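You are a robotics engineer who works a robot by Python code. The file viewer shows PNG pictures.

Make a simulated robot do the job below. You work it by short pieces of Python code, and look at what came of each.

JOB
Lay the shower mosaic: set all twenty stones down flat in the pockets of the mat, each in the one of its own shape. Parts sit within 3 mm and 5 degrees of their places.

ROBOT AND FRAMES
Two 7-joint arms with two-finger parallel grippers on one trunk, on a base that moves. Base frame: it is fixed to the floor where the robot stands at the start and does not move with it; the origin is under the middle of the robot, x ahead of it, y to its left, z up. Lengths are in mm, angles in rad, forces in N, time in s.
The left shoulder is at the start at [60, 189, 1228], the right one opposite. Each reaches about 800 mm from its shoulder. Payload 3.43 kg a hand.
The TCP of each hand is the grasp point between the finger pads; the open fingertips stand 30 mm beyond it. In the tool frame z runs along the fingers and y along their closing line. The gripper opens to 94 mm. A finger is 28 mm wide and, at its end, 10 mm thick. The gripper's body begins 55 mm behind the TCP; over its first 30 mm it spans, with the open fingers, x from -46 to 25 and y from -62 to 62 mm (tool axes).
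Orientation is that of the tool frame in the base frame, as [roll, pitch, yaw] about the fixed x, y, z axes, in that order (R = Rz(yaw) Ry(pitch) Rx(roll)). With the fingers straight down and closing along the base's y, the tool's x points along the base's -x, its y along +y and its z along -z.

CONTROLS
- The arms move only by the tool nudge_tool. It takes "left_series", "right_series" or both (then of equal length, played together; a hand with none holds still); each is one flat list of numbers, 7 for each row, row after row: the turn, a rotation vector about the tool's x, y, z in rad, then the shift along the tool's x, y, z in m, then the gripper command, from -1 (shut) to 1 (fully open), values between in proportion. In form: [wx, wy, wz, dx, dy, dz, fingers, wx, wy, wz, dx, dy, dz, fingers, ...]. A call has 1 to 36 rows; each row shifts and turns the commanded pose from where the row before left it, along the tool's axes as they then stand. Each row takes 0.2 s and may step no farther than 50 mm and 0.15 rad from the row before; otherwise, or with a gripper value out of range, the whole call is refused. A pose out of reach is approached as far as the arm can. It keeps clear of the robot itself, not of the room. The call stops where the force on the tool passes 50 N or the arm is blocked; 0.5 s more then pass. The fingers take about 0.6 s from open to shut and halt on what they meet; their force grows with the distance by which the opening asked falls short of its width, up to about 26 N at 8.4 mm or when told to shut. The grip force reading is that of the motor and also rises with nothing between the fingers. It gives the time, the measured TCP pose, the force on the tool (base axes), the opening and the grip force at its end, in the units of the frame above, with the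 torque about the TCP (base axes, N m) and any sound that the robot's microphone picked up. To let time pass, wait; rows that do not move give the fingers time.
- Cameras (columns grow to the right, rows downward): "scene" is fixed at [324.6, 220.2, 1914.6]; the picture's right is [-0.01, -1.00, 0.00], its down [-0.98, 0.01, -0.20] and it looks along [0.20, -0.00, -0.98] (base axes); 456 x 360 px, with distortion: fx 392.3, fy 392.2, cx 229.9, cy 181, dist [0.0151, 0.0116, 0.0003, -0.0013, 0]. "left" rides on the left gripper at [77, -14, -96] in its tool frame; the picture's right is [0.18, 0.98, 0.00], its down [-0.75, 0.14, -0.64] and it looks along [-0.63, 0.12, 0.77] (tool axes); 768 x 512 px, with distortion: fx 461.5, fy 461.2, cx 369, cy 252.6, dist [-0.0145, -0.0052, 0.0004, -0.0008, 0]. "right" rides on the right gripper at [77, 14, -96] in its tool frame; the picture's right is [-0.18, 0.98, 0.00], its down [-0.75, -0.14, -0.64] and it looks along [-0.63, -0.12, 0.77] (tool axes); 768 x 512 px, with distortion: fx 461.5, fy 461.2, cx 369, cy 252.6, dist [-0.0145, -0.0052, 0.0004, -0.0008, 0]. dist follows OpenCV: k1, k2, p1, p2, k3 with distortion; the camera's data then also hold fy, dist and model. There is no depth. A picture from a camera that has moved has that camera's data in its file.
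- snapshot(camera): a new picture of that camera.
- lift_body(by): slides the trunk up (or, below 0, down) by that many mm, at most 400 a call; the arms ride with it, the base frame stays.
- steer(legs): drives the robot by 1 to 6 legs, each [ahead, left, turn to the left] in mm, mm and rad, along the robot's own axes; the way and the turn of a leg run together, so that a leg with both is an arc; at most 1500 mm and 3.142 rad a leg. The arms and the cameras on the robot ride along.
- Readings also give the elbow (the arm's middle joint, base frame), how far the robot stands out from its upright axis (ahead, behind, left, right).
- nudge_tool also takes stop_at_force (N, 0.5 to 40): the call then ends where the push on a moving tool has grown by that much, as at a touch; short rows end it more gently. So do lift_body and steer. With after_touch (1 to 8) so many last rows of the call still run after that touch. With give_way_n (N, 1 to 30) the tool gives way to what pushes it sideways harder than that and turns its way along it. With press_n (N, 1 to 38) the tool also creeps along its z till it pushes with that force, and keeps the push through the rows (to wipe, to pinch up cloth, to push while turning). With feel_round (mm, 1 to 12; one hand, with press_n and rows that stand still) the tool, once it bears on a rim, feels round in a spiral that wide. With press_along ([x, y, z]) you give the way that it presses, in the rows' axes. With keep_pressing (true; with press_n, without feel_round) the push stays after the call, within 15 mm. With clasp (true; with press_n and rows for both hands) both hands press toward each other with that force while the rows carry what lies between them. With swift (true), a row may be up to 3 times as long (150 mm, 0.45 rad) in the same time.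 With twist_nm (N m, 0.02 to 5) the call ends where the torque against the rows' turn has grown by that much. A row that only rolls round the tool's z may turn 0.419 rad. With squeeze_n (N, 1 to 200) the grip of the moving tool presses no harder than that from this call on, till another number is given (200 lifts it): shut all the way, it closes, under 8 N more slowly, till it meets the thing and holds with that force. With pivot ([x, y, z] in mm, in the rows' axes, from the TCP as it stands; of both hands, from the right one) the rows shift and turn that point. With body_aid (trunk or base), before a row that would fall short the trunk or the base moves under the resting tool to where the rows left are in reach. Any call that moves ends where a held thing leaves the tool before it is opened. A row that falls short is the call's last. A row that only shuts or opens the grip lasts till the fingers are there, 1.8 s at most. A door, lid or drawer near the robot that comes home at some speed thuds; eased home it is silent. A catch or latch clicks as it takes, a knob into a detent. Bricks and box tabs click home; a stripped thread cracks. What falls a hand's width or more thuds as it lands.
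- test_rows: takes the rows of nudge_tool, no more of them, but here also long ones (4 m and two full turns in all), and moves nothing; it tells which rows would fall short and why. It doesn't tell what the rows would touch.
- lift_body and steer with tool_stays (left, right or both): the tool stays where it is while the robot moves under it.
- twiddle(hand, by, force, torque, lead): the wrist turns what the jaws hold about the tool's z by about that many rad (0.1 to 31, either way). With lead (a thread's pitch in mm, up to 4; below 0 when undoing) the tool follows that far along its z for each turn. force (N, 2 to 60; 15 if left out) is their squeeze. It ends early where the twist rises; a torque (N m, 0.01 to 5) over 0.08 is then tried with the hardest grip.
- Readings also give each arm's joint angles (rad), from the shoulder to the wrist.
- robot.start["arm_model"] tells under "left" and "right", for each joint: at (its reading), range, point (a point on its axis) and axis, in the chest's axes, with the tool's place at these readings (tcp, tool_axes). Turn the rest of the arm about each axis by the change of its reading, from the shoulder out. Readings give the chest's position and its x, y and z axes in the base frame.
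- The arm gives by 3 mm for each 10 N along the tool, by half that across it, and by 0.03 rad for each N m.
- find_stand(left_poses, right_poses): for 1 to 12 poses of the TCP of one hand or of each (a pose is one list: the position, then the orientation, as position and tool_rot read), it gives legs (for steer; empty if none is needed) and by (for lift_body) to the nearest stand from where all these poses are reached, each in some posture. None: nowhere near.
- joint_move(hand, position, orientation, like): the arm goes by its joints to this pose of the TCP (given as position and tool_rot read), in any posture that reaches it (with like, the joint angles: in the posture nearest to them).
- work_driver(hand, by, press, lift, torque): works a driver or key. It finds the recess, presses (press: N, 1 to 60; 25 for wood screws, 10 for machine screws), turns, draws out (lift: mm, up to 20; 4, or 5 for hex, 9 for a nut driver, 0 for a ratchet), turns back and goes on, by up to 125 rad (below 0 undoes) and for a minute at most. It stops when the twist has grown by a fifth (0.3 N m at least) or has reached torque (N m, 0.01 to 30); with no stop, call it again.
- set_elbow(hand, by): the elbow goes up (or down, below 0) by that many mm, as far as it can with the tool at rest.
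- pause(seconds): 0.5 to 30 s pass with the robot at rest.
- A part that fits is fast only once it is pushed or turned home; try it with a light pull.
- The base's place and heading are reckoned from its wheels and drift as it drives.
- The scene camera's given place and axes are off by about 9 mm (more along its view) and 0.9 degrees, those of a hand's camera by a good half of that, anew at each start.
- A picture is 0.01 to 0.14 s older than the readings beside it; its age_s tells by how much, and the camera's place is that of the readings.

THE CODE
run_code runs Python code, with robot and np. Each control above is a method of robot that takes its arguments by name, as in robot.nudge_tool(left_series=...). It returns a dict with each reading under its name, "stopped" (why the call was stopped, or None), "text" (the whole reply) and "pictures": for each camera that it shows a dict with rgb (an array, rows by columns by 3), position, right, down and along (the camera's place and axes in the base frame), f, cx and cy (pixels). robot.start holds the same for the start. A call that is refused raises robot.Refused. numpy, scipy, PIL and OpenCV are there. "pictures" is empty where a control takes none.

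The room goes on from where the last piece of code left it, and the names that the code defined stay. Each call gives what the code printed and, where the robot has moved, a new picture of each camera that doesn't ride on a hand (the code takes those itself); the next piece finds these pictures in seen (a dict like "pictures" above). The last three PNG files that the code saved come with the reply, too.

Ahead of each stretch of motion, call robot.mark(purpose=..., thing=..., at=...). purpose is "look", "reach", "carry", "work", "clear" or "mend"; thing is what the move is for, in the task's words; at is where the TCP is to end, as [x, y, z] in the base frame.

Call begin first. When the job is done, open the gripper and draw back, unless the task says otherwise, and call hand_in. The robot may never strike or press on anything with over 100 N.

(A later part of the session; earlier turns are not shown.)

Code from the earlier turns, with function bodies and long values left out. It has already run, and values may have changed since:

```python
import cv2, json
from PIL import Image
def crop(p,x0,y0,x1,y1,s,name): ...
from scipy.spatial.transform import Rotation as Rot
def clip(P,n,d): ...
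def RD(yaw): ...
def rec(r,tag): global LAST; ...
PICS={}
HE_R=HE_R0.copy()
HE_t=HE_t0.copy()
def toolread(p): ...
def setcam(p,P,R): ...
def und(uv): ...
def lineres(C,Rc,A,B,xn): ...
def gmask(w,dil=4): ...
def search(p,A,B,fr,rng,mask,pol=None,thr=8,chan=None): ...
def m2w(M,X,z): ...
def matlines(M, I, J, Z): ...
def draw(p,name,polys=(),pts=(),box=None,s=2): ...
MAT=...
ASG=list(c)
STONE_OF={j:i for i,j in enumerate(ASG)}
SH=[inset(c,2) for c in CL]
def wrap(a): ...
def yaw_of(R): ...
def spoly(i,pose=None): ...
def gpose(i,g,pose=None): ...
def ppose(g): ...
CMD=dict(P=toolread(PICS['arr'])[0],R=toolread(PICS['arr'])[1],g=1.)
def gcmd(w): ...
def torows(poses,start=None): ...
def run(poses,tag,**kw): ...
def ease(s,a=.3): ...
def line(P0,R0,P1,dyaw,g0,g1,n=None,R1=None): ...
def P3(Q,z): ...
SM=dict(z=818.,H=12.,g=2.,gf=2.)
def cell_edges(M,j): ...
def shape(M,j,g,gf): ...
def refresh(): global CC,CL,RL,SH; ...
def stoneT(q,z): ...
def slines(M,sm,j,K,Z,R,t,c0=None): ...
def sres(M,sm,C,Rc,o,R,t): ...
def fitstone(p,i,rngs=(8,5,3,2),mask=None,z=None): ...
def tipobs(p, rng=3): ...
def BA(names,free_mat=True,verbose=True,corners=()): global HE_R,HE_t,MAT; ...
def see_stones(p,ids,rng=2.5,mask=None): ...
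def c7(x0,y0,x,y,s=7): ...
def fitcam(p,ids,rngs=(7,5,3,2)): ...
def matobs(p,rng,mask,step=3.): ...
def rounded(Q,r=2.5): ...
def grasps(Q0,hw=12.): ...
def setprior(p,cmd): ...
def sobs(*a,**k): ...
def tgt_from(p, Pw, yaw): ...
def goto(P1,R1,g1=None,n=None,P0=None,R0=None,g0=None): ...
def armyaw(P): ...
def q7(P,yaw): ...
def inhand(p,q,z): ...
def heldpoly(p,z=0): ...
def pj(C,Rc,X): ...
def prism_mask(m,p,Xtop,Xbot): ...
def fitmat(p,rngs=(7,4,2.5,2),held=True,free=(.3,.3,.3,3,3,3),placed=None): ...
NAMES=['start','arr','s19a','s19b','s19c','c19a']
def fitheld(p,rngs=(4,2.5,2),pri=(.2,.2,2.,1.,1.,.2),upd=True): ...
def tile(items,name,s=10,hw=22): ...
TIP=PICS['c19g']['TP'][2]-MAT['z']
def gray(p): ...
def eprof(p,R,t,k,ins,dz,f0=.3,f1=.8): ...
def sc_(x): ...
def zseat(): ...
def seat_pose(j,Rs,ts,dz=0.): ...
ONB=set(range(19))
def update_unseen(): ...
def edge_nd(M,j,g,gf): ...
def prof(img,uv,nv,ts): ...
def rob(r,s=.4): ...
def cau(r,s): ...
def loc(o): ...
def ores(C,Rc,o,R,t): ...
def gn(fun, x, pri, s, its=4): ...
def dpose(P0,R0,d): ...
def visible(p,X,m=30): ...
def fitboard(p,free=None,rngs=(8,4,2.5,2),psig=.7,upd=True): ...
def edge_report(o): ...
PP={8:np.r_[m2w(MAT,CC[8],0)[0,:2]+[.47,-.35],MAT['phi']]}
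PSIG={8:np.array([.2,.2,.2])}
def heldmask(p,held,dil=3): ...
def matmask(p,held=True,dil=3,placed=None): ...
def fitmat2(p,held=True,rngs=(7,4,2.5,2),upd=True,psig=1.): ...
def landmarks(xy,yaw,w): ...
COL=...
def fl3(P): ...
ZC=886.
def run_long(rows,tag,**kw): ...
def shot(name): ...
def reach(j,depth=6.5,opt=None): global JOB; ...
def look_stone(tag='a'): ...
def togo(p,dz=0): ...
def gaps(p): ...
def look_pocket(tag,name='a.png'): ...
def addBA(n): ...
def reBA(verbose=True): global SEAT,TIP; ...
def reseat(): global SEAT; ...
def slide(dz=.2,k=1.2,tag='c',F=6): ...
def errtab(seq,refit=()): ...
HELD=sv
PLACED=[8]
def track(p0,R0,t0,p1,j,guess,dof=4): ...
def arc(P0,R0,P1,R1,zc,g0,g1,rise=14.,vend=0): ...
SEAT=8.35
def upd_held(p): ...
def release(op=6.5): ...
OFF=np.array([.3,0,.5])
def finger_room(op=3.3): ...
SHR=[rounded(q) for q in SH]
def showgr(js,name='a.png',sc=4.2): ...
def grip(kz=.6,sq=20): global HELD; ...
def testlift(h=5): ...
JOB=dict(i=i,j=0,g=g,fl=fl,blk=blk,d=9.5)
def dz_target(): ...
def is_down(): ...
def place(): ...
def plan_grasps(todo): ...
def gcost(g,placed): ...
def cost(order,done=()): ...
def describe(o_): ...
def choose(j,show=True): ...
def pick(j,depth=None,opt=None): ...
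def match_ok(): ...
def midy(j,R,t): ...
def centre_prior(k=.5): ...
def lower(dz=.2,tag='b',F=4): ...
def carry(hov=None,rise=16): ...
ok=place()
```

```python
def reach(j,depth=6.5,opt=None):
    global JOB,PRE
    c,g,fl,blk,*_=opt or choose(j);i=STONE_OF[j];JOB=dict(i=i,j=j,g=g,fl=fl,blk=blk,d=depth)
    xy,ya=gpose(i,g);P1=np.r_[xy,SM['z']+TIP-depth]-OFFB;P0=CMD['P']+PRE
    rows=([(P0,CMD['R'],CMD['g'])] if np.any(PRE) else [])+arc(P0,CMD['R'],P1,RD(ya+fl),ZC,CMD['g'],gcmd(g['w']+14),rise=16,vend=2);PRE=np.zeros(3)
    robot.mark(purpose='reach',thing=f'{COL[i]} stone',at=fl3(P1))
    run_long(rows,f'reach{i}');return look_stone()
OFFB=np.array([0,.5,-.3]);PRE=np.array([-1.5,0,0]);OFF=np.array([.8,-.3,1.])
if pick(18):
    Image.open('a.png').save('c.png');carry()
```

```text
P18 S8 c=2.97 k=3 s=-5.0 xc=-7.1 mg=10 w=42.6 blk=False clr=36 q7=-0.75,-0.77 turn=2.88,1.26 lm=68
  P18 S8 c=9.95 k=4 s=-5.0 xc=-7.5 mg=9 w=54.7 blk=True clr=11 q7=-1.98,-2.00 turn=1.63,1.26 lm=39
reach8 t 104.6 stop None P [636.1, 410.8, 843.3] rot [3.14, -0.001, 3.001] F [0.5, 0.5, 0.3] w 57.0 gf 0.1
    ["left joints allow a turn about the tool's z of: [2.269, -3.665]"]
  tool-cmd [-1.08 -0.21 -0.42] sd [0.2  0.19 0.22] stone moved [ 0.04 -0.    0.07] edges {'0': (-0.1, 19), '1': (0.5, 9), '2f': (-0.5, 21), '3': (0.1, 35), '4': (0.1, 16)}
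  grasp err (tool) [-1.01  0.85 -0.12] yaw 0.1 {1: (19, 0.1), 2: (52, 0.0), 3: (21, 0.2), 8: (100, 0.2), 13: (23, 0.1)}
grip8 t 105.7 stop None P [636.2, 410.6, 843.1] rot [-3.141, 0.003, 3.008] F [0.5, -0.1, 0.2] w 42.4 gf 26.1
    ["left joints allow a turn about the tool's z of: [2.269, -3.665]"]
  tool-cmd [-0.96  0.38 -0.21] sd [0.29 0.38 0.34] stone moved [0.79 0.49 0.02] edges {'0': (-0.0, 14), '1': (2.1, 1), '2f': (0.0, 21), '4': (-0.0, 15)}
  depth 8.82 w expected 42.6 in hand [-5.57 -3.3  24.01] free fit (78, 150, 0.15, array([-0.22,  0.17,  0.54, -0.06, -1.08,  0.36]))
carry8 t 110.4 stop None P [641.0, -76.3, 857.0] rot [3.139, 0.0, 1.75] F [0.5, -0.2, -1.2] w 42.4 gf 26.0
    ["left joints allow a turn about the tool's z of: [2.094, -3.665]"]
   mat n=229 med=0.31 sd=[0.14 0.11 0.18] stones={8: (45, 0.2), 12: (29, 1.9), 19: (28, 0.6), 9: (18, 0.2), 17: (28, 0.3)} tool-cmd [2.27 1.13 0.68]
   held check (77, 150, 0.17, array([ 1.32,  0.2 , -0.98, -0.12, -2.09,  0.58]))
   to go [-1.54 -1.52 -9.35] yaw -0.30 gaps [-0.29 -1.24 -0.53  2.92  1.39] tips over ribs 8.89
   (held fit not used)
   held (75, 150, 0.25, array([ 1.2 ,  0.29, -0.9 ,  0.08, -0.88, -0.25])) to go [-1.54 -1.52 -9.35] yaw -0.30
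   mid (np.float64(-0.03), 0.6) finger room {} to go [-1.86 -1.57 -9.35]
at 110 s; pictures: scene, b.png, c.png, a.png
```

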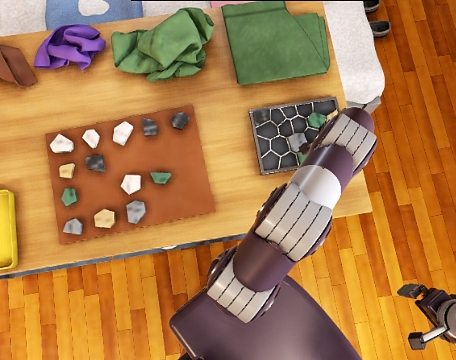

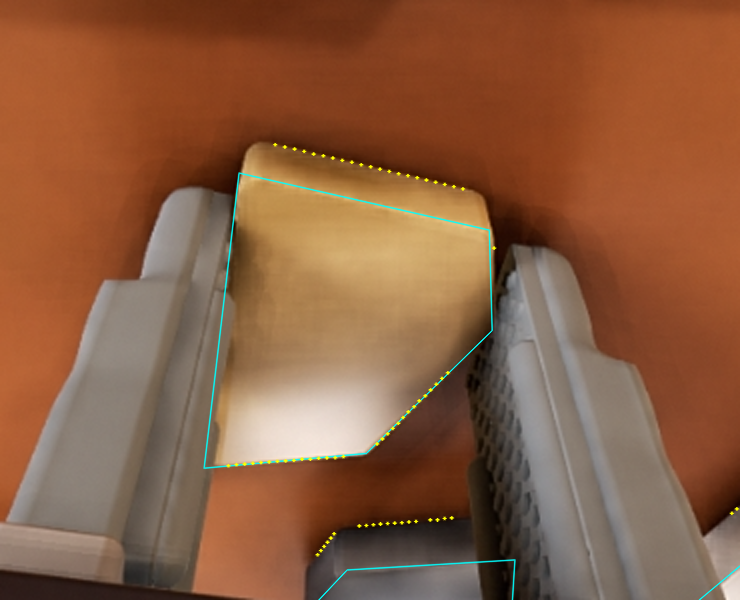

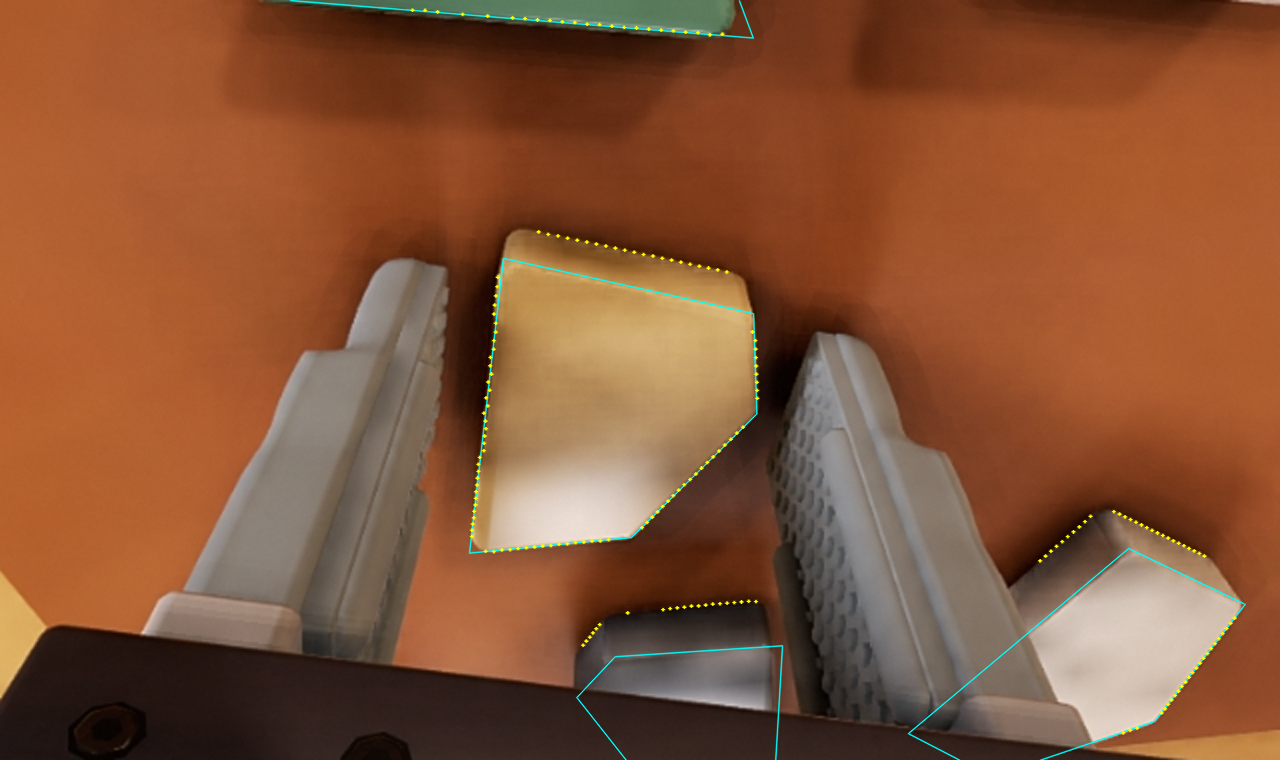

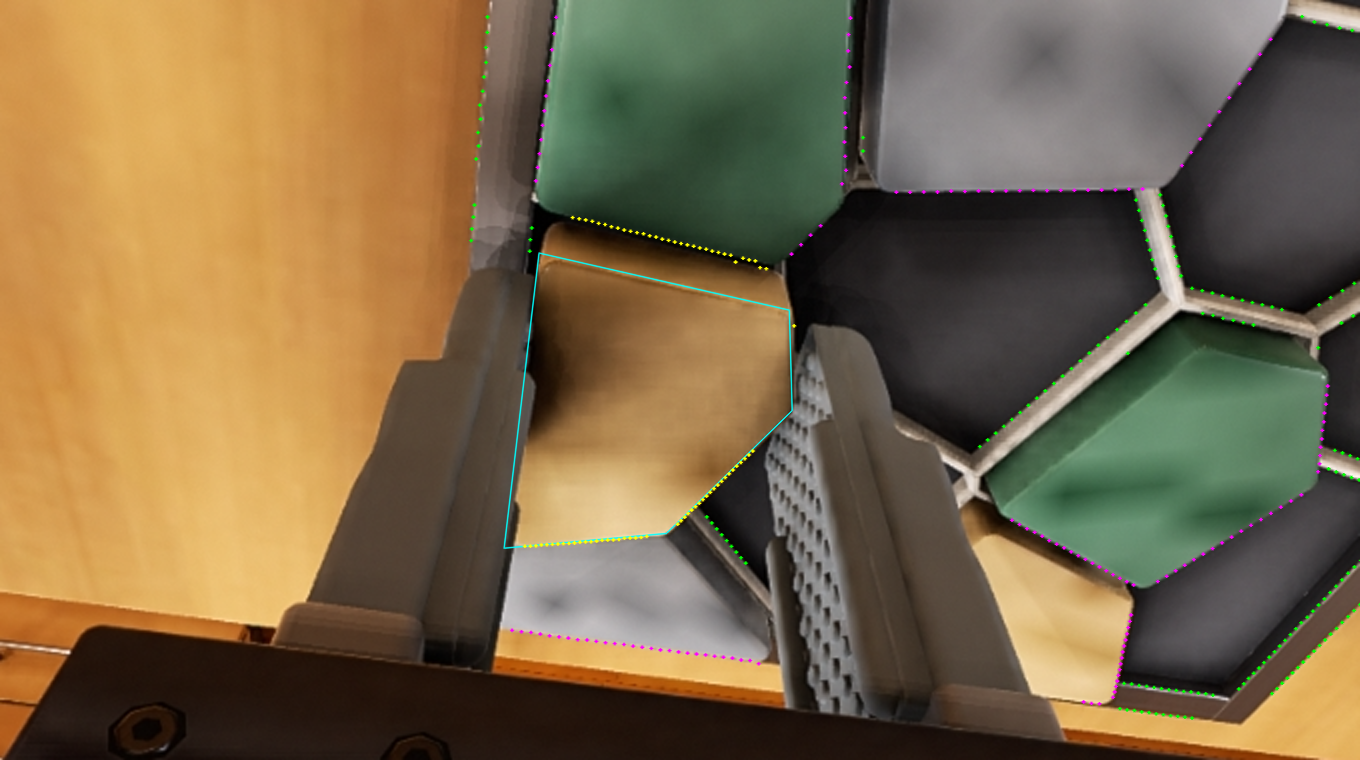

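```python
def pobs(p,j,q,z,rng,hm,img,step=2.):
    # far top edges of a laid stone whose background is not a rib
    R,t=stoneT(q,z);n,d,J=edge_nd(MAT,j,SM['g'],SM['gf']);Q=SH[j];cl=R.T@(p['C']-t);K=[];T=[];Ex=[]
    for k in range(len(n)):
        on=np.abs(Q@n[k]-d[k])<1e-6
        if on.sum()<2: continue
        s=(Q[on]-CC[j])@np.array([-n[k,1],n[k,0]]);tn=-(cl[:2]@n[k]-(d[k]-n[k]@CC[j]))/cl[2]
        if tn*SEAT<(3.4 if J[k]>=0 else 1.7): continue
        for x in np.arange(s.min()+3.5,s.max()-3.4,step): K.append(k);T.append(x);Ex.append(max(0,.94*tn-.82))
    if len(K)<4: return None
    K,T,Ex=map(np.array,(K,T,Ex));A,B=slines(MAT,SM,j,K,K*0,np.eye(3),np.zeros(3));sh_=np.c_[n[K]*Ex[:,None],Ex*0];A=A+sh_;B=B+sh_
    uv,ok,g=search(p,A@R.T+t,B@R.T+t,T,rng,hm,None,thr=7,chan=img)
    if ok.sum()<4: return None
    return dict(j=j,K=K[ok],Z=K[ok]*0,uv=uv[ok],xn=und(uv[ok]),wt=np.ones(ok.sum()),A=A[ok],B=B[ok])
def hmask(p):
    if 'hm' not in p:
        m=np.zeros((512,768),np.uint8)
        if p.get('held'):
            j,R,t=p['held'];X=P3(SH[j]-CC[j],1)@R.T+t;prism_mask(m,dict(C=HE_t,Rc=HE_R),X,X+[0,0,SM['H']+2])
        p['hm']=cv2.dilate(m,np.ones((9,9),np.uint8))|gmask(p['w'],3)
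    return p['hm']
def refit_placed(j,names=None,verbose=True,zfree=False,rngs=(4,2.5)):
    names=names or [n for n,p in PICS.items() if j in p.get('placed',[])]
    x=np.zeros(6);q0=PP[j].copy();c0=np.r_[m2w(MAT,CC[j],0)[0,:2],MAT['phi']]
    def T(x): return Rot.from_rotvec([x[4]/30,x[5]/30,0]).as_matrix()@stoneT(q0+x[:3]/[1,1,30],0)[0],np.r_[q0[:2]+x[:2],zseat()+x[3]]
    for rng in rngs:
        O=[]
        for n in names:
            p=PICS[n]
            if not visible(p,m2w(MAT,SH[j],zseat()),0): continue
            o=pobs(p,j,q0+x[:3]/[1,1,30],zseat()+x[3],rng,hmask(p),p['rgb'].astype(np.float32))
            if o: O.append((n,o))
        if not O: return None
        w=np.concatenate([o['wt'] for n,o in O])*.35;sg=np.array([.6,.6,.6]+([3,3,3] if zfree else [.01,.01,.01]))
        fun=lambda x:(np.concatenate([ores(PICS[n]['C'],PICS[n]['Rc'],o,*T(x)) for n,o in O]),w)
        x,cov,r=gn(fun,x,lambda x:x/sg,1.)
    q=q0+x[:3]/[1,1,30];sd=np.sqrt(np.diag(cov))
    if verbose:
        k=0;rep=[]
        for n,o in O:
            o['r']=r[k:k+len(o['K'])];k+=len(o['K']);rep.append(f"{n}:"+','.join(f"{a}={b[0]}" for a,b in edge_report(o).items()))
        print(f'P{j} off',q[:2]-c0[:2],'turn %.1f'%np.degrees(wrap(q[2]-c0[2])),'moved',x[:3],('z,tilt '+str(x[3:])+' sd '+str(sd[3:])) if zfree else '','sd',sd[:3],'med %.2f'%np.median(np.abs(r)),' '.join(rep) if verbose>1 else len(O))
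    return q,sd[:3],x
for j in PLACED: refit_placed(j,verbose=2)
refit_placed(12,zfree=True);refit_placed(12,names=['c11b','r11','c8a'],verbose=2);
```

```text
P8 off [ 0.58 -0.42] turn -0.5 moved [-0.16  0.05 -0.23]  sd [0.22 0.13 0.3 ] med 0.11 c19g:0=0.0,5=0.0 c7a:5=-0.2 r7:5=0.1 c8a:0=-0.2,1=0.0,5=0.1
P12 off [-0.22  0.34] turn 0.4 moved [-0.26 -0.26  0.05]  sd [0.19 0.27 0.45] med 0.42 r9:2=0.3,3=-0.3 c11a:3=-0.3 c11b:3=-0.0 r11:3=-0.1,4=1.5 c8a:0=0.7
P19 off [ 0.19 -0.66] turn 0.1 moved [-0.25 -0.5   0.17]  sd [0.17 0.12 0.2 ] med 0.23 r14:0=-0.9,3=-0.6 c7a:0=-0.0,3=0.4 c7b:0=0.1,3=0.5 r7:0=0.2,3=0.4 c11a:0=0.7,3=-0.2 c11b:0=0.1,3=-0.1 r11:0=0.1,3=-0.1 c8a:0=-0.2
P9 off [0.68 0.19] turn 0.0 moved [ 0.14 -0.08 -0.  ]  sd [0.32 0.2  0.29] med 0.11 r7:0=0.1 c8a:0=-0.2,1=0.1
P0 off [0.05 0.5 ] turn -0.5 moved [ 0.11  0.02 -0.08]  sd [0.26 0.59 0.42] med 0.12 r18:0=0.0
P17 off [-0.34 -0.9 ] turn 0.1 moved [-0.11 -0.16  0.01]  sd [0.25 0.55 0.44] med 0.21 r11:2=0.2 c8a:4=1.0
P12 off [-0.24  0.22] turn 0.4 moved [-0.28 -0.38  0.04] z,tilt [ 0.47 -0.39 -0.03] sd [0.29 0.82 0.8 ] sd [0.4  0.47 0.42] med 0.34 5
P12 off [-0.35  0.08] turn 0.3 moved [-0.39 -0.52  0.01]  sd [0.2  0.37 0.46] med 0.79 c11b:3=-0.0 r11:3=-0.1,4=0.8 c8a:0=1.2
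at 110 s; pictures: none, as the robot has not moved
```

```python
def refit_all(js=None,verbose=False):
    for j in js or PLACED:
        r=refit_placed(j,verbose=verbose)
        if r: PP[j]=r[0];PSIG[j]=np.clip(r[1],.15,.35)
refit_all()
def fitmat2(p,held=True,rngs=(7,4,2.5,2),upd=False,psig=1.):
    P0,R0=p['prior'];setcam(p,P0,R0);img=p['rgb'].astype(np.float32);p['placed']=list(PLACED);p['held']=(HELD['j'],HELD['R'].copy(),HELD['t'].copy()) if held else None;p.pop('hm',None)
    ids=[j for j in PLACED if visible(p,m2w(MAT,SH[j],zseat()),0)];x=np.zeros(6+3*len(ids))
    sg=np.concatenate([[psig]*3,[.1,.1,.12]]+[PSIG[j] for j in ids])
    def sp(x,a): return stoneT(PP[ids[a]]+x[6+3*a:9+3*a]/[1,1,30],zseat())
    for rng in rngs:
        mo=matobs(p,rng,matmask(p,held),step=2.);A,B,_=matlines(MAT,mo['I'],mo['J'],mo['Z']) if len(mo['I']) else (np.zeros((0,3)),)*3;O=[]
        for a,j in enumerate(ids):
            o=pobs(p,j,PP[j]+x[6+3*a:9+3*a]/[1,1,30],zseat(),rng,hmask(p),img)
            if o: O.append((a,o))
        w=np.concatenate([mo['wt']]+[o['wt']*.5 for a,o in O])
        def fun(x):
            P,R=dpose(P0,R0,x);C=P+R@HE_t;Rc=HE_R@R.T;return np.concatenate([lineres(C,Rc,A,B,mo['xn'])]+[ores(C,Rc,o,*sp(x,a)) for a,o in O]),w
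        x,cov,r=gn(fun,x,lambda x:x/sg,max(.5,rng/3),its=3);setcam(p,*dpose(P0,R0,x))
    p['mo']=mo;p['po']={};sd=np.sqrt(np.diag(cov));k=len(mo['I']);mo['r']=r[:k]
    for a,o in O:
        o['r']=r[k:k+len(o['K'])];k+=len(o['K']);j=ids[a];p['po'][j]=o;o['d']=x[6+3*a:9+3*a]
    return f"mat n={len(mo['I'])} med={np.median(np.abs(mo['r'])):.2f} sd={sd[:3]} stones="+str({j:(len(o['K']),round(float(np.median(np.abs(o['r']))),1)) for j,o in p['po'].items()})
def release(op=7):
    i,j=HELD['i'],HELD['j'];p0=JOB['p'];R0=p0['TR']@HELD['R'];t0=p0['TR']@HELD['t']+p0['TP']
    robot.mark(purpose='clear',thing=f'{COL[i]} stone in its pocket',at=fl3(CMD['P']))
    g=gcmd(LAST['left_gripper_width']+op)
    run([(CMD['P'],CMD['R'],g)]*(2 if t0[2]-zseat()>2.5 else 1),f'rel{i}')
    PP[j]=np.r_[t0[:2],np.arctan2(R0[1,0],R0[0,0])];PSIG[j]=np.array([1.5,1.5,1.5]);PLACED.append(j);th0=PP[j][2]
    p=shot(f'r{i}');p['prior']=(p0['TP'].copy(),p['prior'][1]);print('  ',fitmat2(p,held=False,rngs=(5,3,2)),'tool-cmd',p['TP']-CMD['P'])
    x,c=track(p0,R0,t0,p,j,np.array([0,0,zseat()-t0[2]]));dz=t0[2]+x[2]-zseat();c0=m2w(MAT,CC[j],0)[0,:2]
    print('   stone moved',x,'corr',{k:round(v,2) for k,v in c.items()},'top over seat %.2f'%dz,'off centre',t0[:2]+x[:2]-c0,'turn %.1f'%np.degrees(wrap(th0+x[3]/30-MAT['phi'])))
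    ok=abs(dz)<1. and np.median(list(c.values()))>.8
    if ok: PP[j]=np.r_[t0[:2]+x[:2],th0+x[3]/30];PSIG[j]=np.array([.3,.3,.3])
    draw(p,'c.png',[],box=(200,50,560,320),s=3)
    return ok
p=JOB['p'];print(fitmat2(p),togo(p))
ok=place();print(ok)
```

```text
mat n=224 med=0.22 sd=[0.15 0.11 0.17] stones={8: (42, 0.2), 12: (9, 0.4), 19: (28, 0.1), 9: (18, 0.1), 17: (4, 0.7)} (array([-1.78, -1.52, -9.5 ]), np.float64(-0.005850144371448263))
set8 t 111.7 stop None P [638.7, -77.2, 848.4] rot [3.141, -0.001, 1.744] F [-1.4, -1.8, 2.9] w 42.4 gf 26.0
    ["left joints allow a turn about the tool's z of: [2.094, -3.665]"]
   mat n=191 med=0.26 sd=[0.15 0.11 0.2 ] stones={8: (42, 0.3), 12: (28, 1.0), 9: (15, 0.2), 17: (4, 0.6)} tool-cmd [1.53 1.33 1.11]
   held check (45, 150, 0.1, array([-0.19, -0.17, -0.09, -0.05, -0.34,  1.05]))
   to go [ 0.71 -0.23 -0.86] yaw 0.10 gaps [1.64 1.39 0.52 0.5  1.48] tips over ribs 0.39
rel8 t 112.7 stop None P [638.5, -76.8, 848.4] rot [3.141, -0.003, 1.742] F [0.3, -0.3, -0.4] w 49.5 gf 0.0
    ["left joints allow a turn about the tool's z of: [2.094, -3.665]"]
   mat n=193 med=0.21 sd=[0.14 0.11 0.19] stones={8: (42, 0.2), 12: (28, 0.9), 9: (15, 0.1), 17: (20, 0.2), 18: (26, 0.1)} tool-cmd [1.38 1.9  0.89]
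   stone moved [ 0.07 -0.25 -0.84 -0.42] corr {0: 1.0, 2: 0.99, 4: 1.0} top over seat 0.02 off centre [-0.66 -0.02] turn -0.9
True
at 113 s; pictures: scene, b.png, c.png
```

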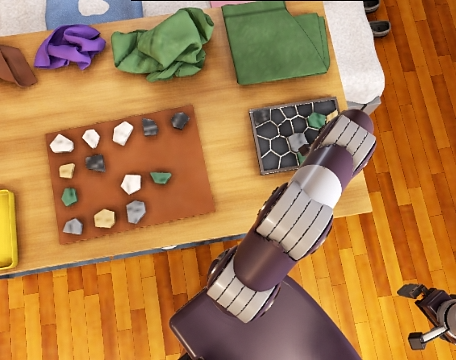

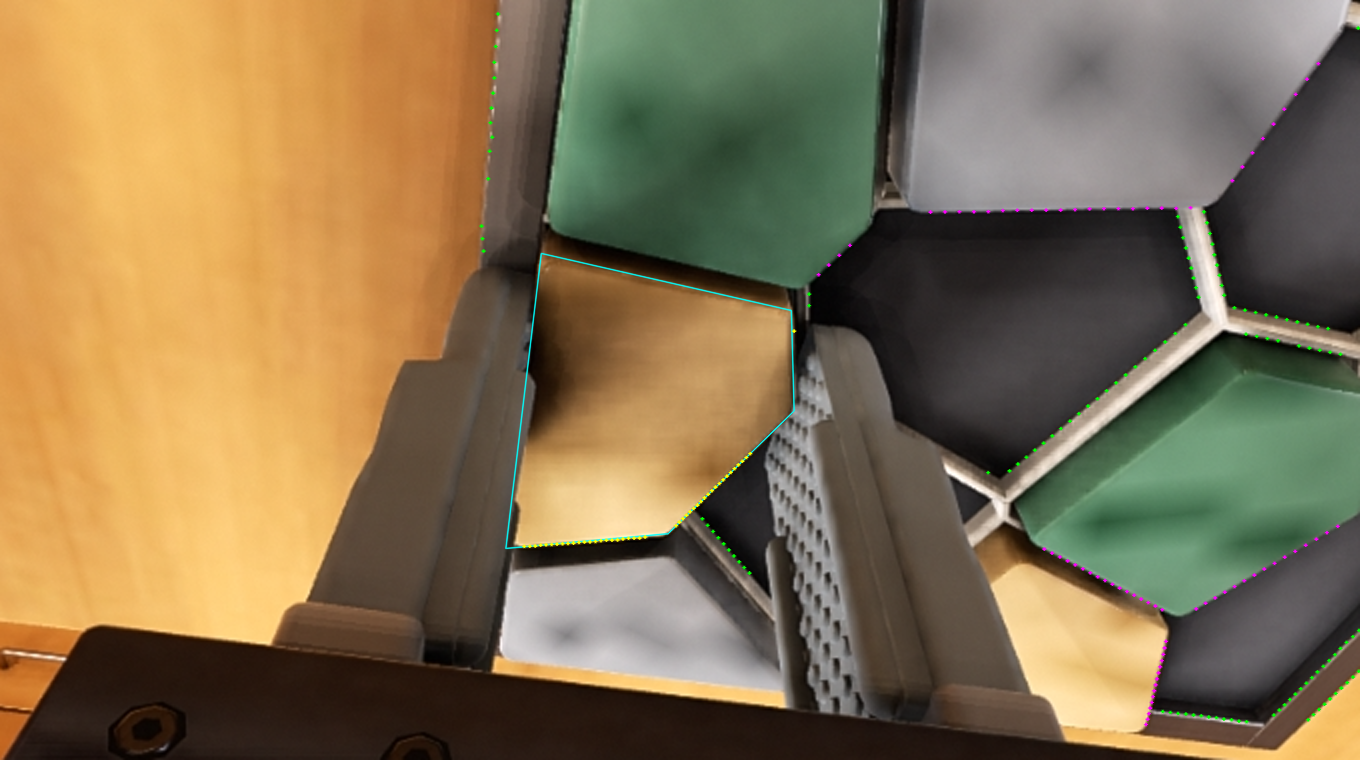

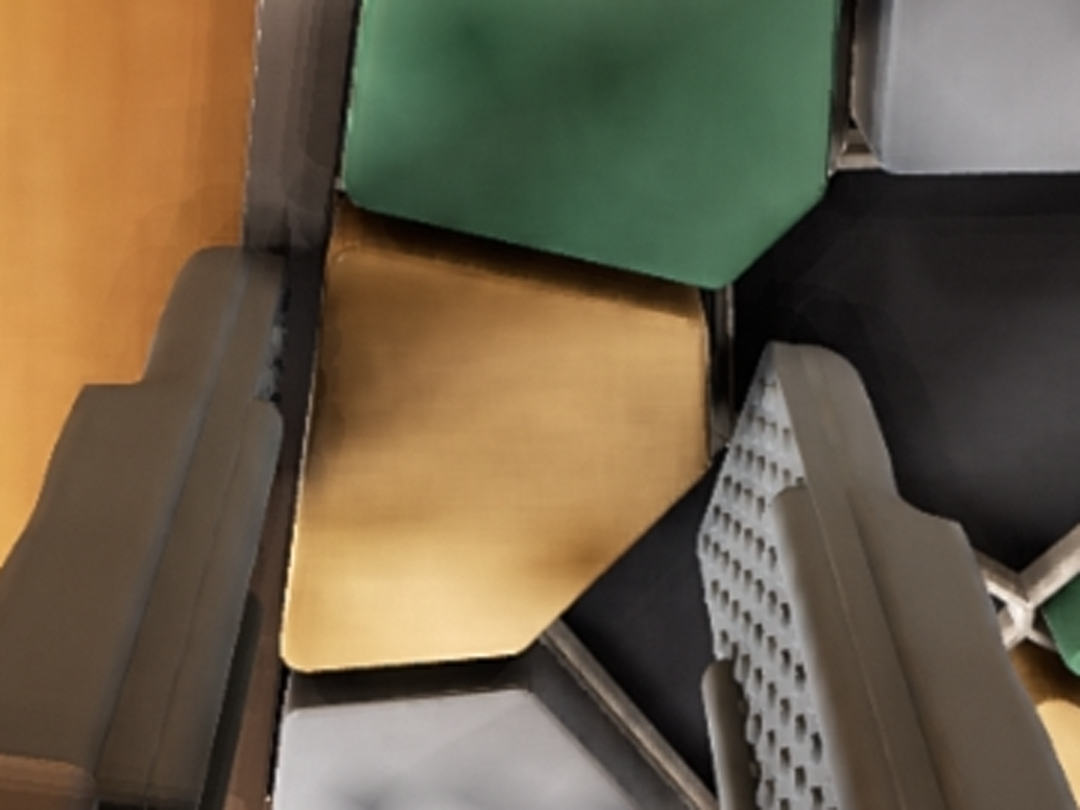

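```python
if pick(3,depth=9.7): print(testlift())
```

```text
P3 S15 c=4.87 k=4 s=7.0 xc=11.1 mg=8 w=47.2 blk=False clr=20 q7=-1.60,-2.73 turn=1.11,2.83 lm=105
  P3 S15 c=6.25 k=0 s=0.0 xc=1.4 mg=11 w=41.4 blk=True clr=19 q7=0.14,-0.99 turn=2.83,2.83 lm=89
reach15 t 118.5 stop None P [420.5, 627.7, 842.0] rot [-3.139, 0.002, 2.851] F [0.0, -1.0, 0.0] w 61.3 gf 0.0
    ["left joints allow a turn about the tool's z of: [1.396, -4.538]"]
  tool-cmd [-0.32  0.89 -0.03] sd [0.32 0.33 0.27] stone moved [-1.27 -0.22 -0.4 ] edges {'0f': (-0.4, 29), '1': (-0.3, 16), '2': (-0.0, 12), '3': (-0.6, 14), '4': (-0.0, 15)}
  grasp err (tool) [ 0.76 -0.77  0.27] yaw -0.9 {10: (20, 0.1), 15: (86, 0.3), 16: (35, 0.1)}
grip15 t 119.6 stop None P [420.8, 627.3, 841.9] rot [-3.139, 0.001, 2.851] F [0.7, 0.3, 0.3] w 46.4 gf 25.7
    ["left joints allow a turn about the tool's z of: [1.396, -4.538]"]
  tool-cmd [-0.25  0.67 -0.07] sd [0.34 0.37 0.32] stone moved [0.14 0.21 0.01] edges {'0f': (-0.5, 29), '1': (-0.4, 5), '2': (-0.1, 12), '3': (-0.3, 14)}
  depth 9.47 w expected 47.2 in hand [-6.2   1.35 23.36] free fit (90, 128, 0.09, array([-0.67,  0.13,  1.06,  0.76, -1.14,  0.41]))
lift15 t 120.5 stop None P [420.7, 628.1, 847.7] rot [-3.139, 0.001, 2.851] F [0.6, 0.3, -0.8] w 46.4 gf 26.6
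    ["left joints allow a turn about the tool's z of: [1.396, -4.538]"]
   after lift (90, 128, 0.08, array([-0.57,  0.19,  1.1 ,  1.4 , -1.89,  0.84]))
False
at 120 s; pictures: scene, a.png, b.png, c.png
```

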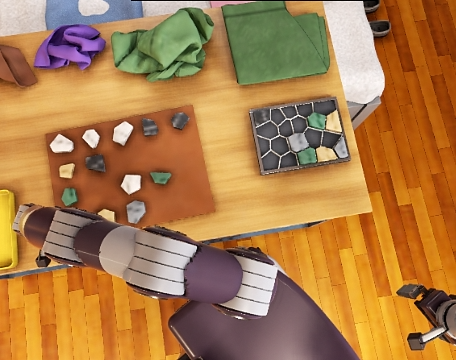

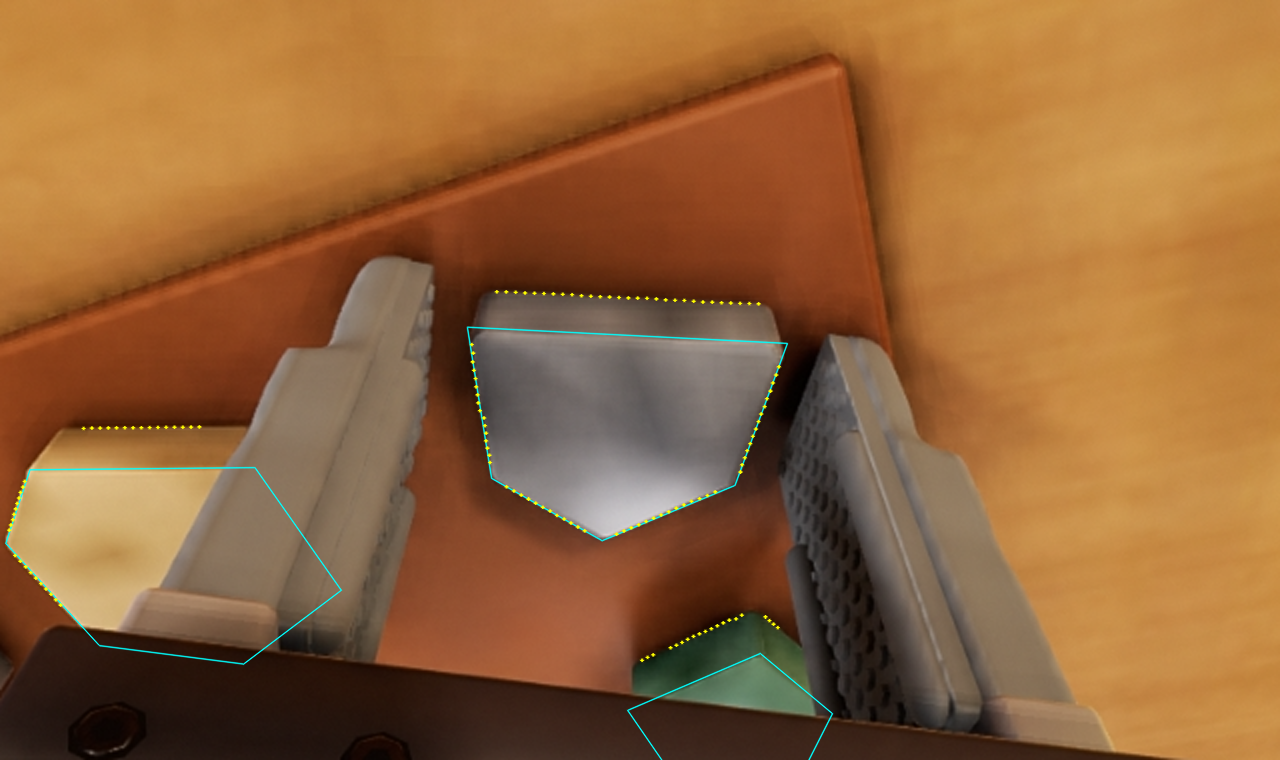

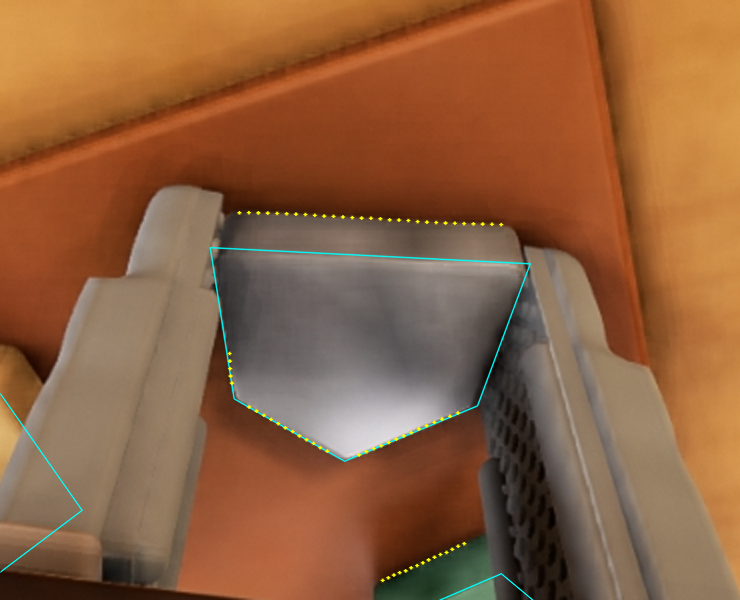

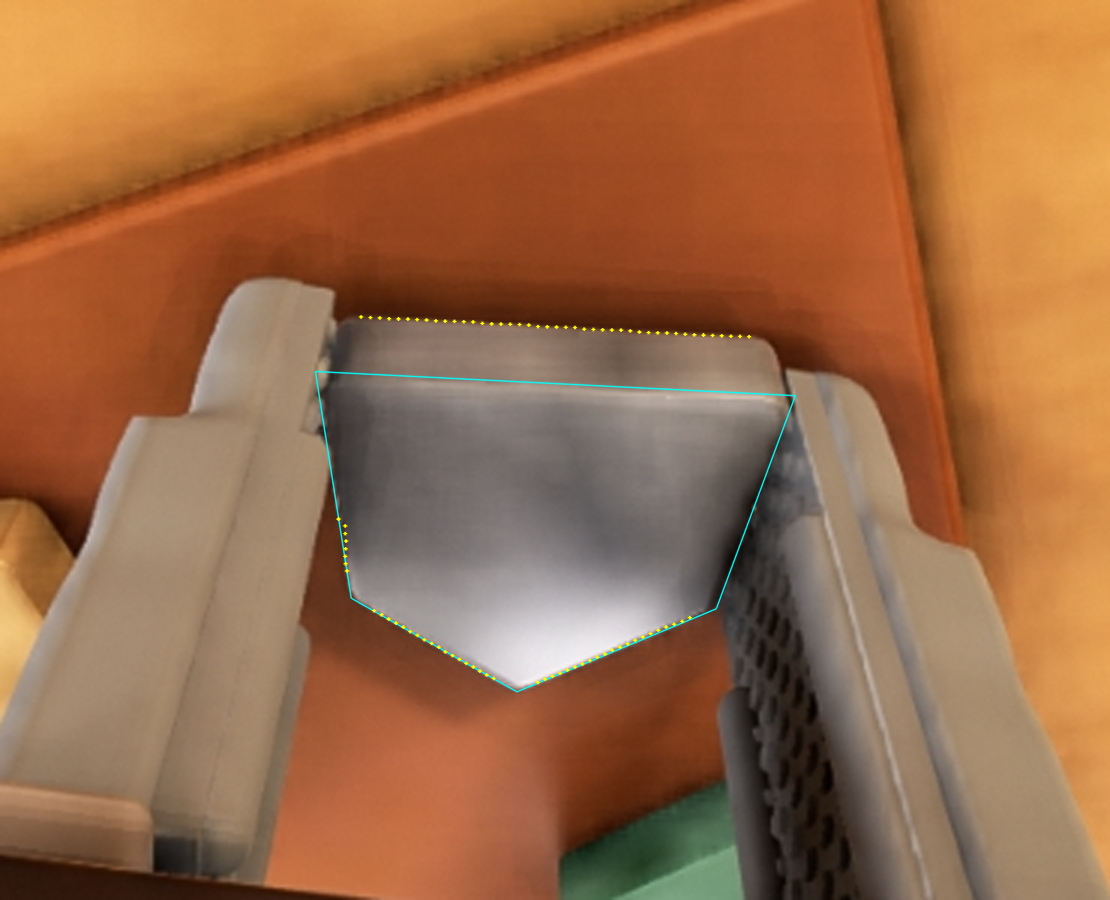

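```python
print(fitheld(PICS['s15l'],rngs=(3,2),pri=(.8,.8,1.6,1.,1.,.5)))
carry(rise=12);
```

```text
(89, 128, 0.08, array([-0.21,  0.  ,  0.31,  0.2 ,  0.09,  0.08]))
carry15 t 126.9 stop None P [781.7, -27.4, 859.3] rot [-3.139, -0.002, 0.041] F [-0.6, 0.4, -0.6] w 46.4 gf 26.2
    ["left joints allow a turn about the tool's z of: [0.175, -5.585]"]
   mat n=441 med=0.39 sd=[0.11 0.1  0.13] stones={8: (14, 0.7), 9: (17, 0.2), 0: (12, 1.0)} tool-cmd [3.29 1.9  0.19]
   held check (90, 128, 0.1, array([ 0.22,  0.35, -0.26,  0.47, -0.68,  0.57]))
   to go [ -2.54  -2.25 -11.83] yaw -0.31 gaps [-1.84 -0.7   2.26  4.25  3.06] tips over ribs 11.03
   held (90, 128, 0.1, array([ 0.2 ,  0.28, -0.29,  0.08, -0.26,  0.24])) to go [ -2.76  -1.96 -12.12] yaw -0.17
   mid (np.float64(0.18), 0.1) finger room {(1, 8): 3.1} to go [ -2.76  -2.   -12.12]
at 127 s; pictures: scene, a.png
```

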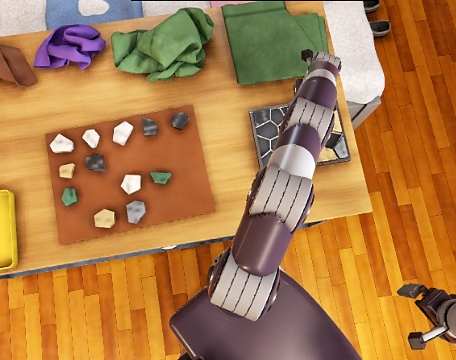

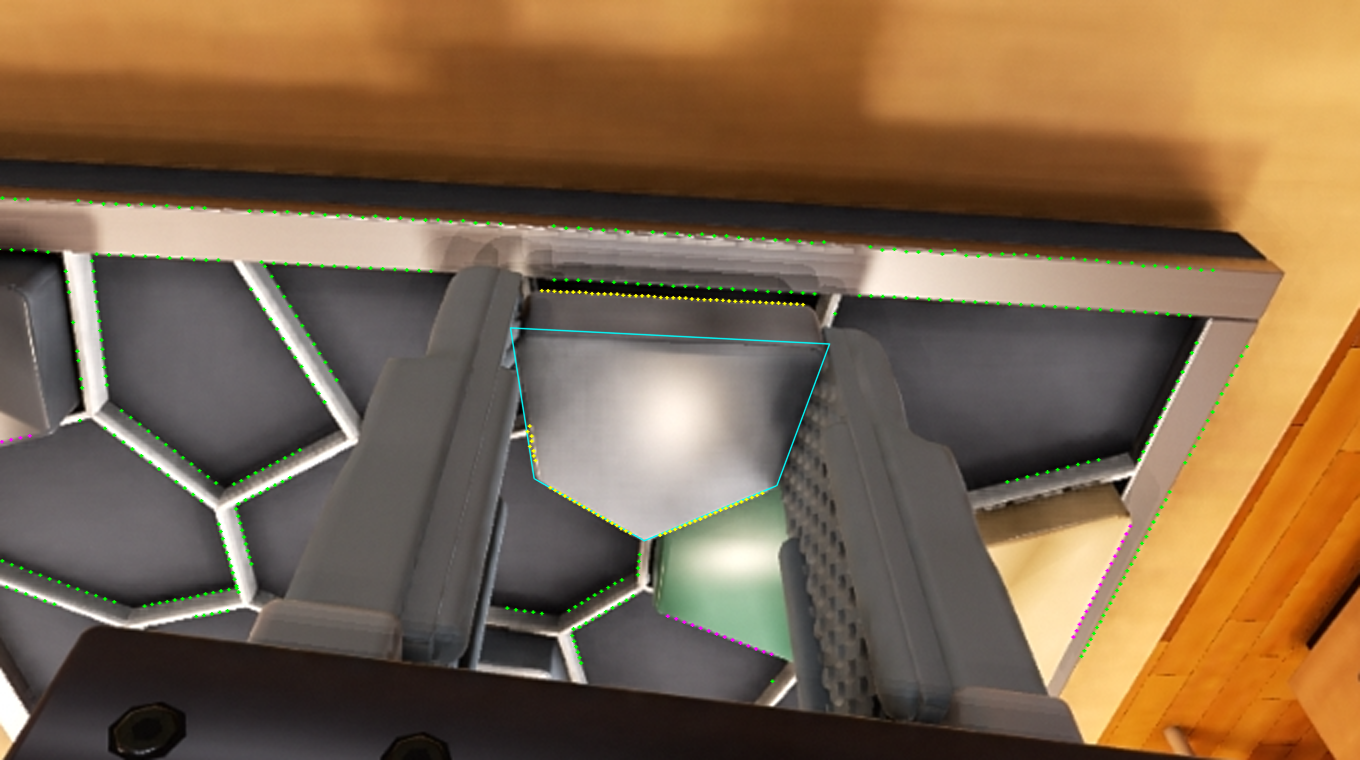

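```python
for n in ['c14a','c7a','c18a','c11a','c8a','c15a']: addBA(n)
old=(TIP,SEAT,MAT['z'],HE_t.copy(),SM['z'])
reBA();print(old,HE_t)
```

```text
start [ 4.84 -4.18  0.15 -0.   -0.01 -1.51] med 0.04 588
  arr [ 0.33 -0.09 -0.64  0.02 -0.01  0.04] med 0.08 933
  s19a [-0.1  -0.11  0.06  0.01 -0.01 -0.03] med 0.05 657
  s19b [-0.1  -0.05  0.28 -0.02 -0.01  0.05] med 0.07 316
  s19c [ 0.14  0.22 -0.39 -0.03 -0.    0.  ] med 0.13 222
  c19a [-0.64 -0.18 -0.89 -0.03  0.02 -0.03] med 0.07 521
  c19b [-1.03 -0.19  0.54 -0.04  0.04  0.1 ] med 0.1 537
  c19g [-0.46  0.72 -0.32 -0.01  0.01  0.05] med 0.1 512
  c9a [-0.1  -0.75 -0.13 -0.02  0.01 -0.  ] med 0.08 614
  c14a [ 1.43 -0.04 -0.38 -0.01  0.   -0.05] med 0.1 302
  c7a [-0.21  1.36 -0.05  0.01 -0.02 -0.01] med 0.09 243
  c18a [-0.82 -1.28  0.18  0.03  0.03 -0.07] med 0.11 298
  c11a [ 0.63 -0.07  0.72 -0.01 -0.02 -0.01] med 0.13 363
  c8a [ 0.79  1.05  1.02  0.01 -0.01 -0.01] med 0.08 230
  c15a [ 1.46 -0.16  0.23 -0.01  0.02 -0.02] med 0.15 447
HE [ 2.5  -1.07 -3.33  0.01  0.47  0.18] +- [0.21 0.2  0.26 0.07 0.1  0.17]
MAT [697.89 -12.28  16.71  90.66 123.55   4.24   2.26   9.03 817.39] +- [0.25 0.25 0.18 0.22 0.3  0.1  0.04 0.08 0.46]
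SM [819.54  12.18   2.05   1.2   13.52] +- [1.03 0.25 0.16 0.21 0.11] corner [ 0.89  0.72  1.18  0.16 -1.34 -0.64 -1.    1.51  0.95  0.78  0.18  0.51 -0.77  0.08 -0.17 -0.22]
TIP 32.26441296802773 took 10.05051565170288
(np.float64(32.830809650786136), 8.35, np.float64(817.045821856677), array([ 79.15, -15.03, -98.87]), np.float64(819.0473729920209)) [ 79.5  -15.07 -99.33]
at 127 s; pictures: none, as the robot has not moved
```

```python
def rebase(oldc,oldz,oldhe):
    dhe=HE_t-oldhe;sh_=np.r_[MAT['c']-oldc,MAT['z']-oldz]
    for n,p in PICS.items():
        if p.get('held'): p['held']=(p['held'][0],p['held'][1],p['held'][2]+dhe)
        if n in NAMES or 'mo' not in p: continue
        R0=toolread(p)[1];P0=p['C']+sh_-p['TR']@HE_t;mo=p['mo'];A,B,_=matlines(MAT,mo['I'],mo['J'],mo['Z'])
        def fun(x):
            P,R=dpose(P0,R0,x);return lineres(P+R@HE_t,HE_R@R.T,A,B,mo['xn']),mo['wt']
        x,cov,r=gn(fun,np.zeros(6),lambda x:x/[.5,.5,.5,.1,.1,.12],.6,its=5);setcam(p,*dpose(P0,R0,x))
    HELD['t']=HELD['t']+dhe
rebase(np.array([698.66,-12.3]),old[2],old[3]);SEAT=8.4;SHR=[rounded(q) for q in SH]
refit_all(verbose=1)
p=JOB['p'];p['prior']=(p['TP'].copy(),toolread(p)[1]);print(fitmat2(p,rngs=(3,2)),togo(p),fitheld(p,rngs=(2,),upd=False),'depth',TIP-HELD['t'][2])
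OFF=np.array([1.5,.3,.8])
ok=place();print(ok)
```

```text
P8 off [ 0.55 -0.41] turn -0.6 moved [-0.03  0.01 -0.01]  sd [0.15 0.11 0.25] med 0.18 7
P12 off [-0.13 -0.23] turn 0.4 moved [ 0.09 -0.57 -0.03]  sd [0.14 0.15 0.29] med 0.63 7
P19 off [ 0.27 -0.74] turn 0.1 moved [ 0.07 -0.08  0.  ]  sd [0.16 0.12 0.2 ] med 0.24 8
P9 off [0.77 0.17] turn -0.0 moved [ 0.09 -0.02 -0.02]  sd [0.22 0.17 0.25] med 0.11 5
P0 off [0.2 0.7] turn -0.6 moved [ 0.15  0.2  -0.07]  sd [0.25 0.55 0.42] med 0.26 2
P17 off [-0.25 -0.69] turn 0.1 moved [ 0.09  0.21 -0.01]  sd [0.2  0.21 0.37] med 0.34 4
P18 off [-0.81 -0.06] turn -0.7 moved [-0.15 -0.04  0.1 ]  sd [0.31 0.42 0.48] med 0.16 1
mat n=442 med=0.34 sd=[0.1  0.1  0.13] stones={8: (14, 0.7), 9: (18, 0.1), 0: (11, 0.6)} (array([ -2.65,  -1.97, -11.95]), np.float64(-0.003687761041544668)) (90, 128, 0.11, array([ 0.13,  0.01, -0.16,  0.12, -0.3 ,  0.2 ])) depth 9.338299314803628
set15 t 128.3 stop None P [780.3, -28.8, 850.1] rot [-3.14, -0.003, 0.038] F [-0.6, -0.4, 0.1] w 46.4 gf 25.8
    ["left joints allow a turn about the tool's z of: [0.175, -5.585]"]
   mat n=393 med=0.36 sd=[0.1  0.09 0.12] stones={8: (14, 0.7), 9: (18, 0.1), 0: (6, 0.7)} tool-cmd [1.5  0.96 1.5 ]
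   held check (90, 128, 0.07, array([ 0.26, -0.07, -0.36, -0.09, -0.44,  0.05]))
   to go [ 0.47  0.8  -2.58] yaw -0.12 gaps [1.71 1.49 0.81 0.05 0.15] tips over ribs 1.66
rel15 t 129.1 stop None P [778.6, -29.1, 849.0] rot [-3.139, -0.001, 0.038] F [0.2, 0.0, -0.5] w 53.1 gf 0.1
    ["left joints allow a turn about the tool's z of: [0.175, -5.585]"]
   mat n=375 med=0.32 sd=[0.1  0.09 0.12] stones={8: (17, 0.7), 9: (14, 0.3), 0: (5, 0.8), 3: (19, 0.0)} tool-cmd [0.93 0.8  0.62]
   stone moved [ 0.4   0.21 -2.13  0.04] corr {0: 0.98, 2: 1.0, 3: 1.0} top over seat 0.45 off centre [-0.06 -0.6 ] turn 0.2
True
at 129 s; pictures: scene, b.png, c.png
```

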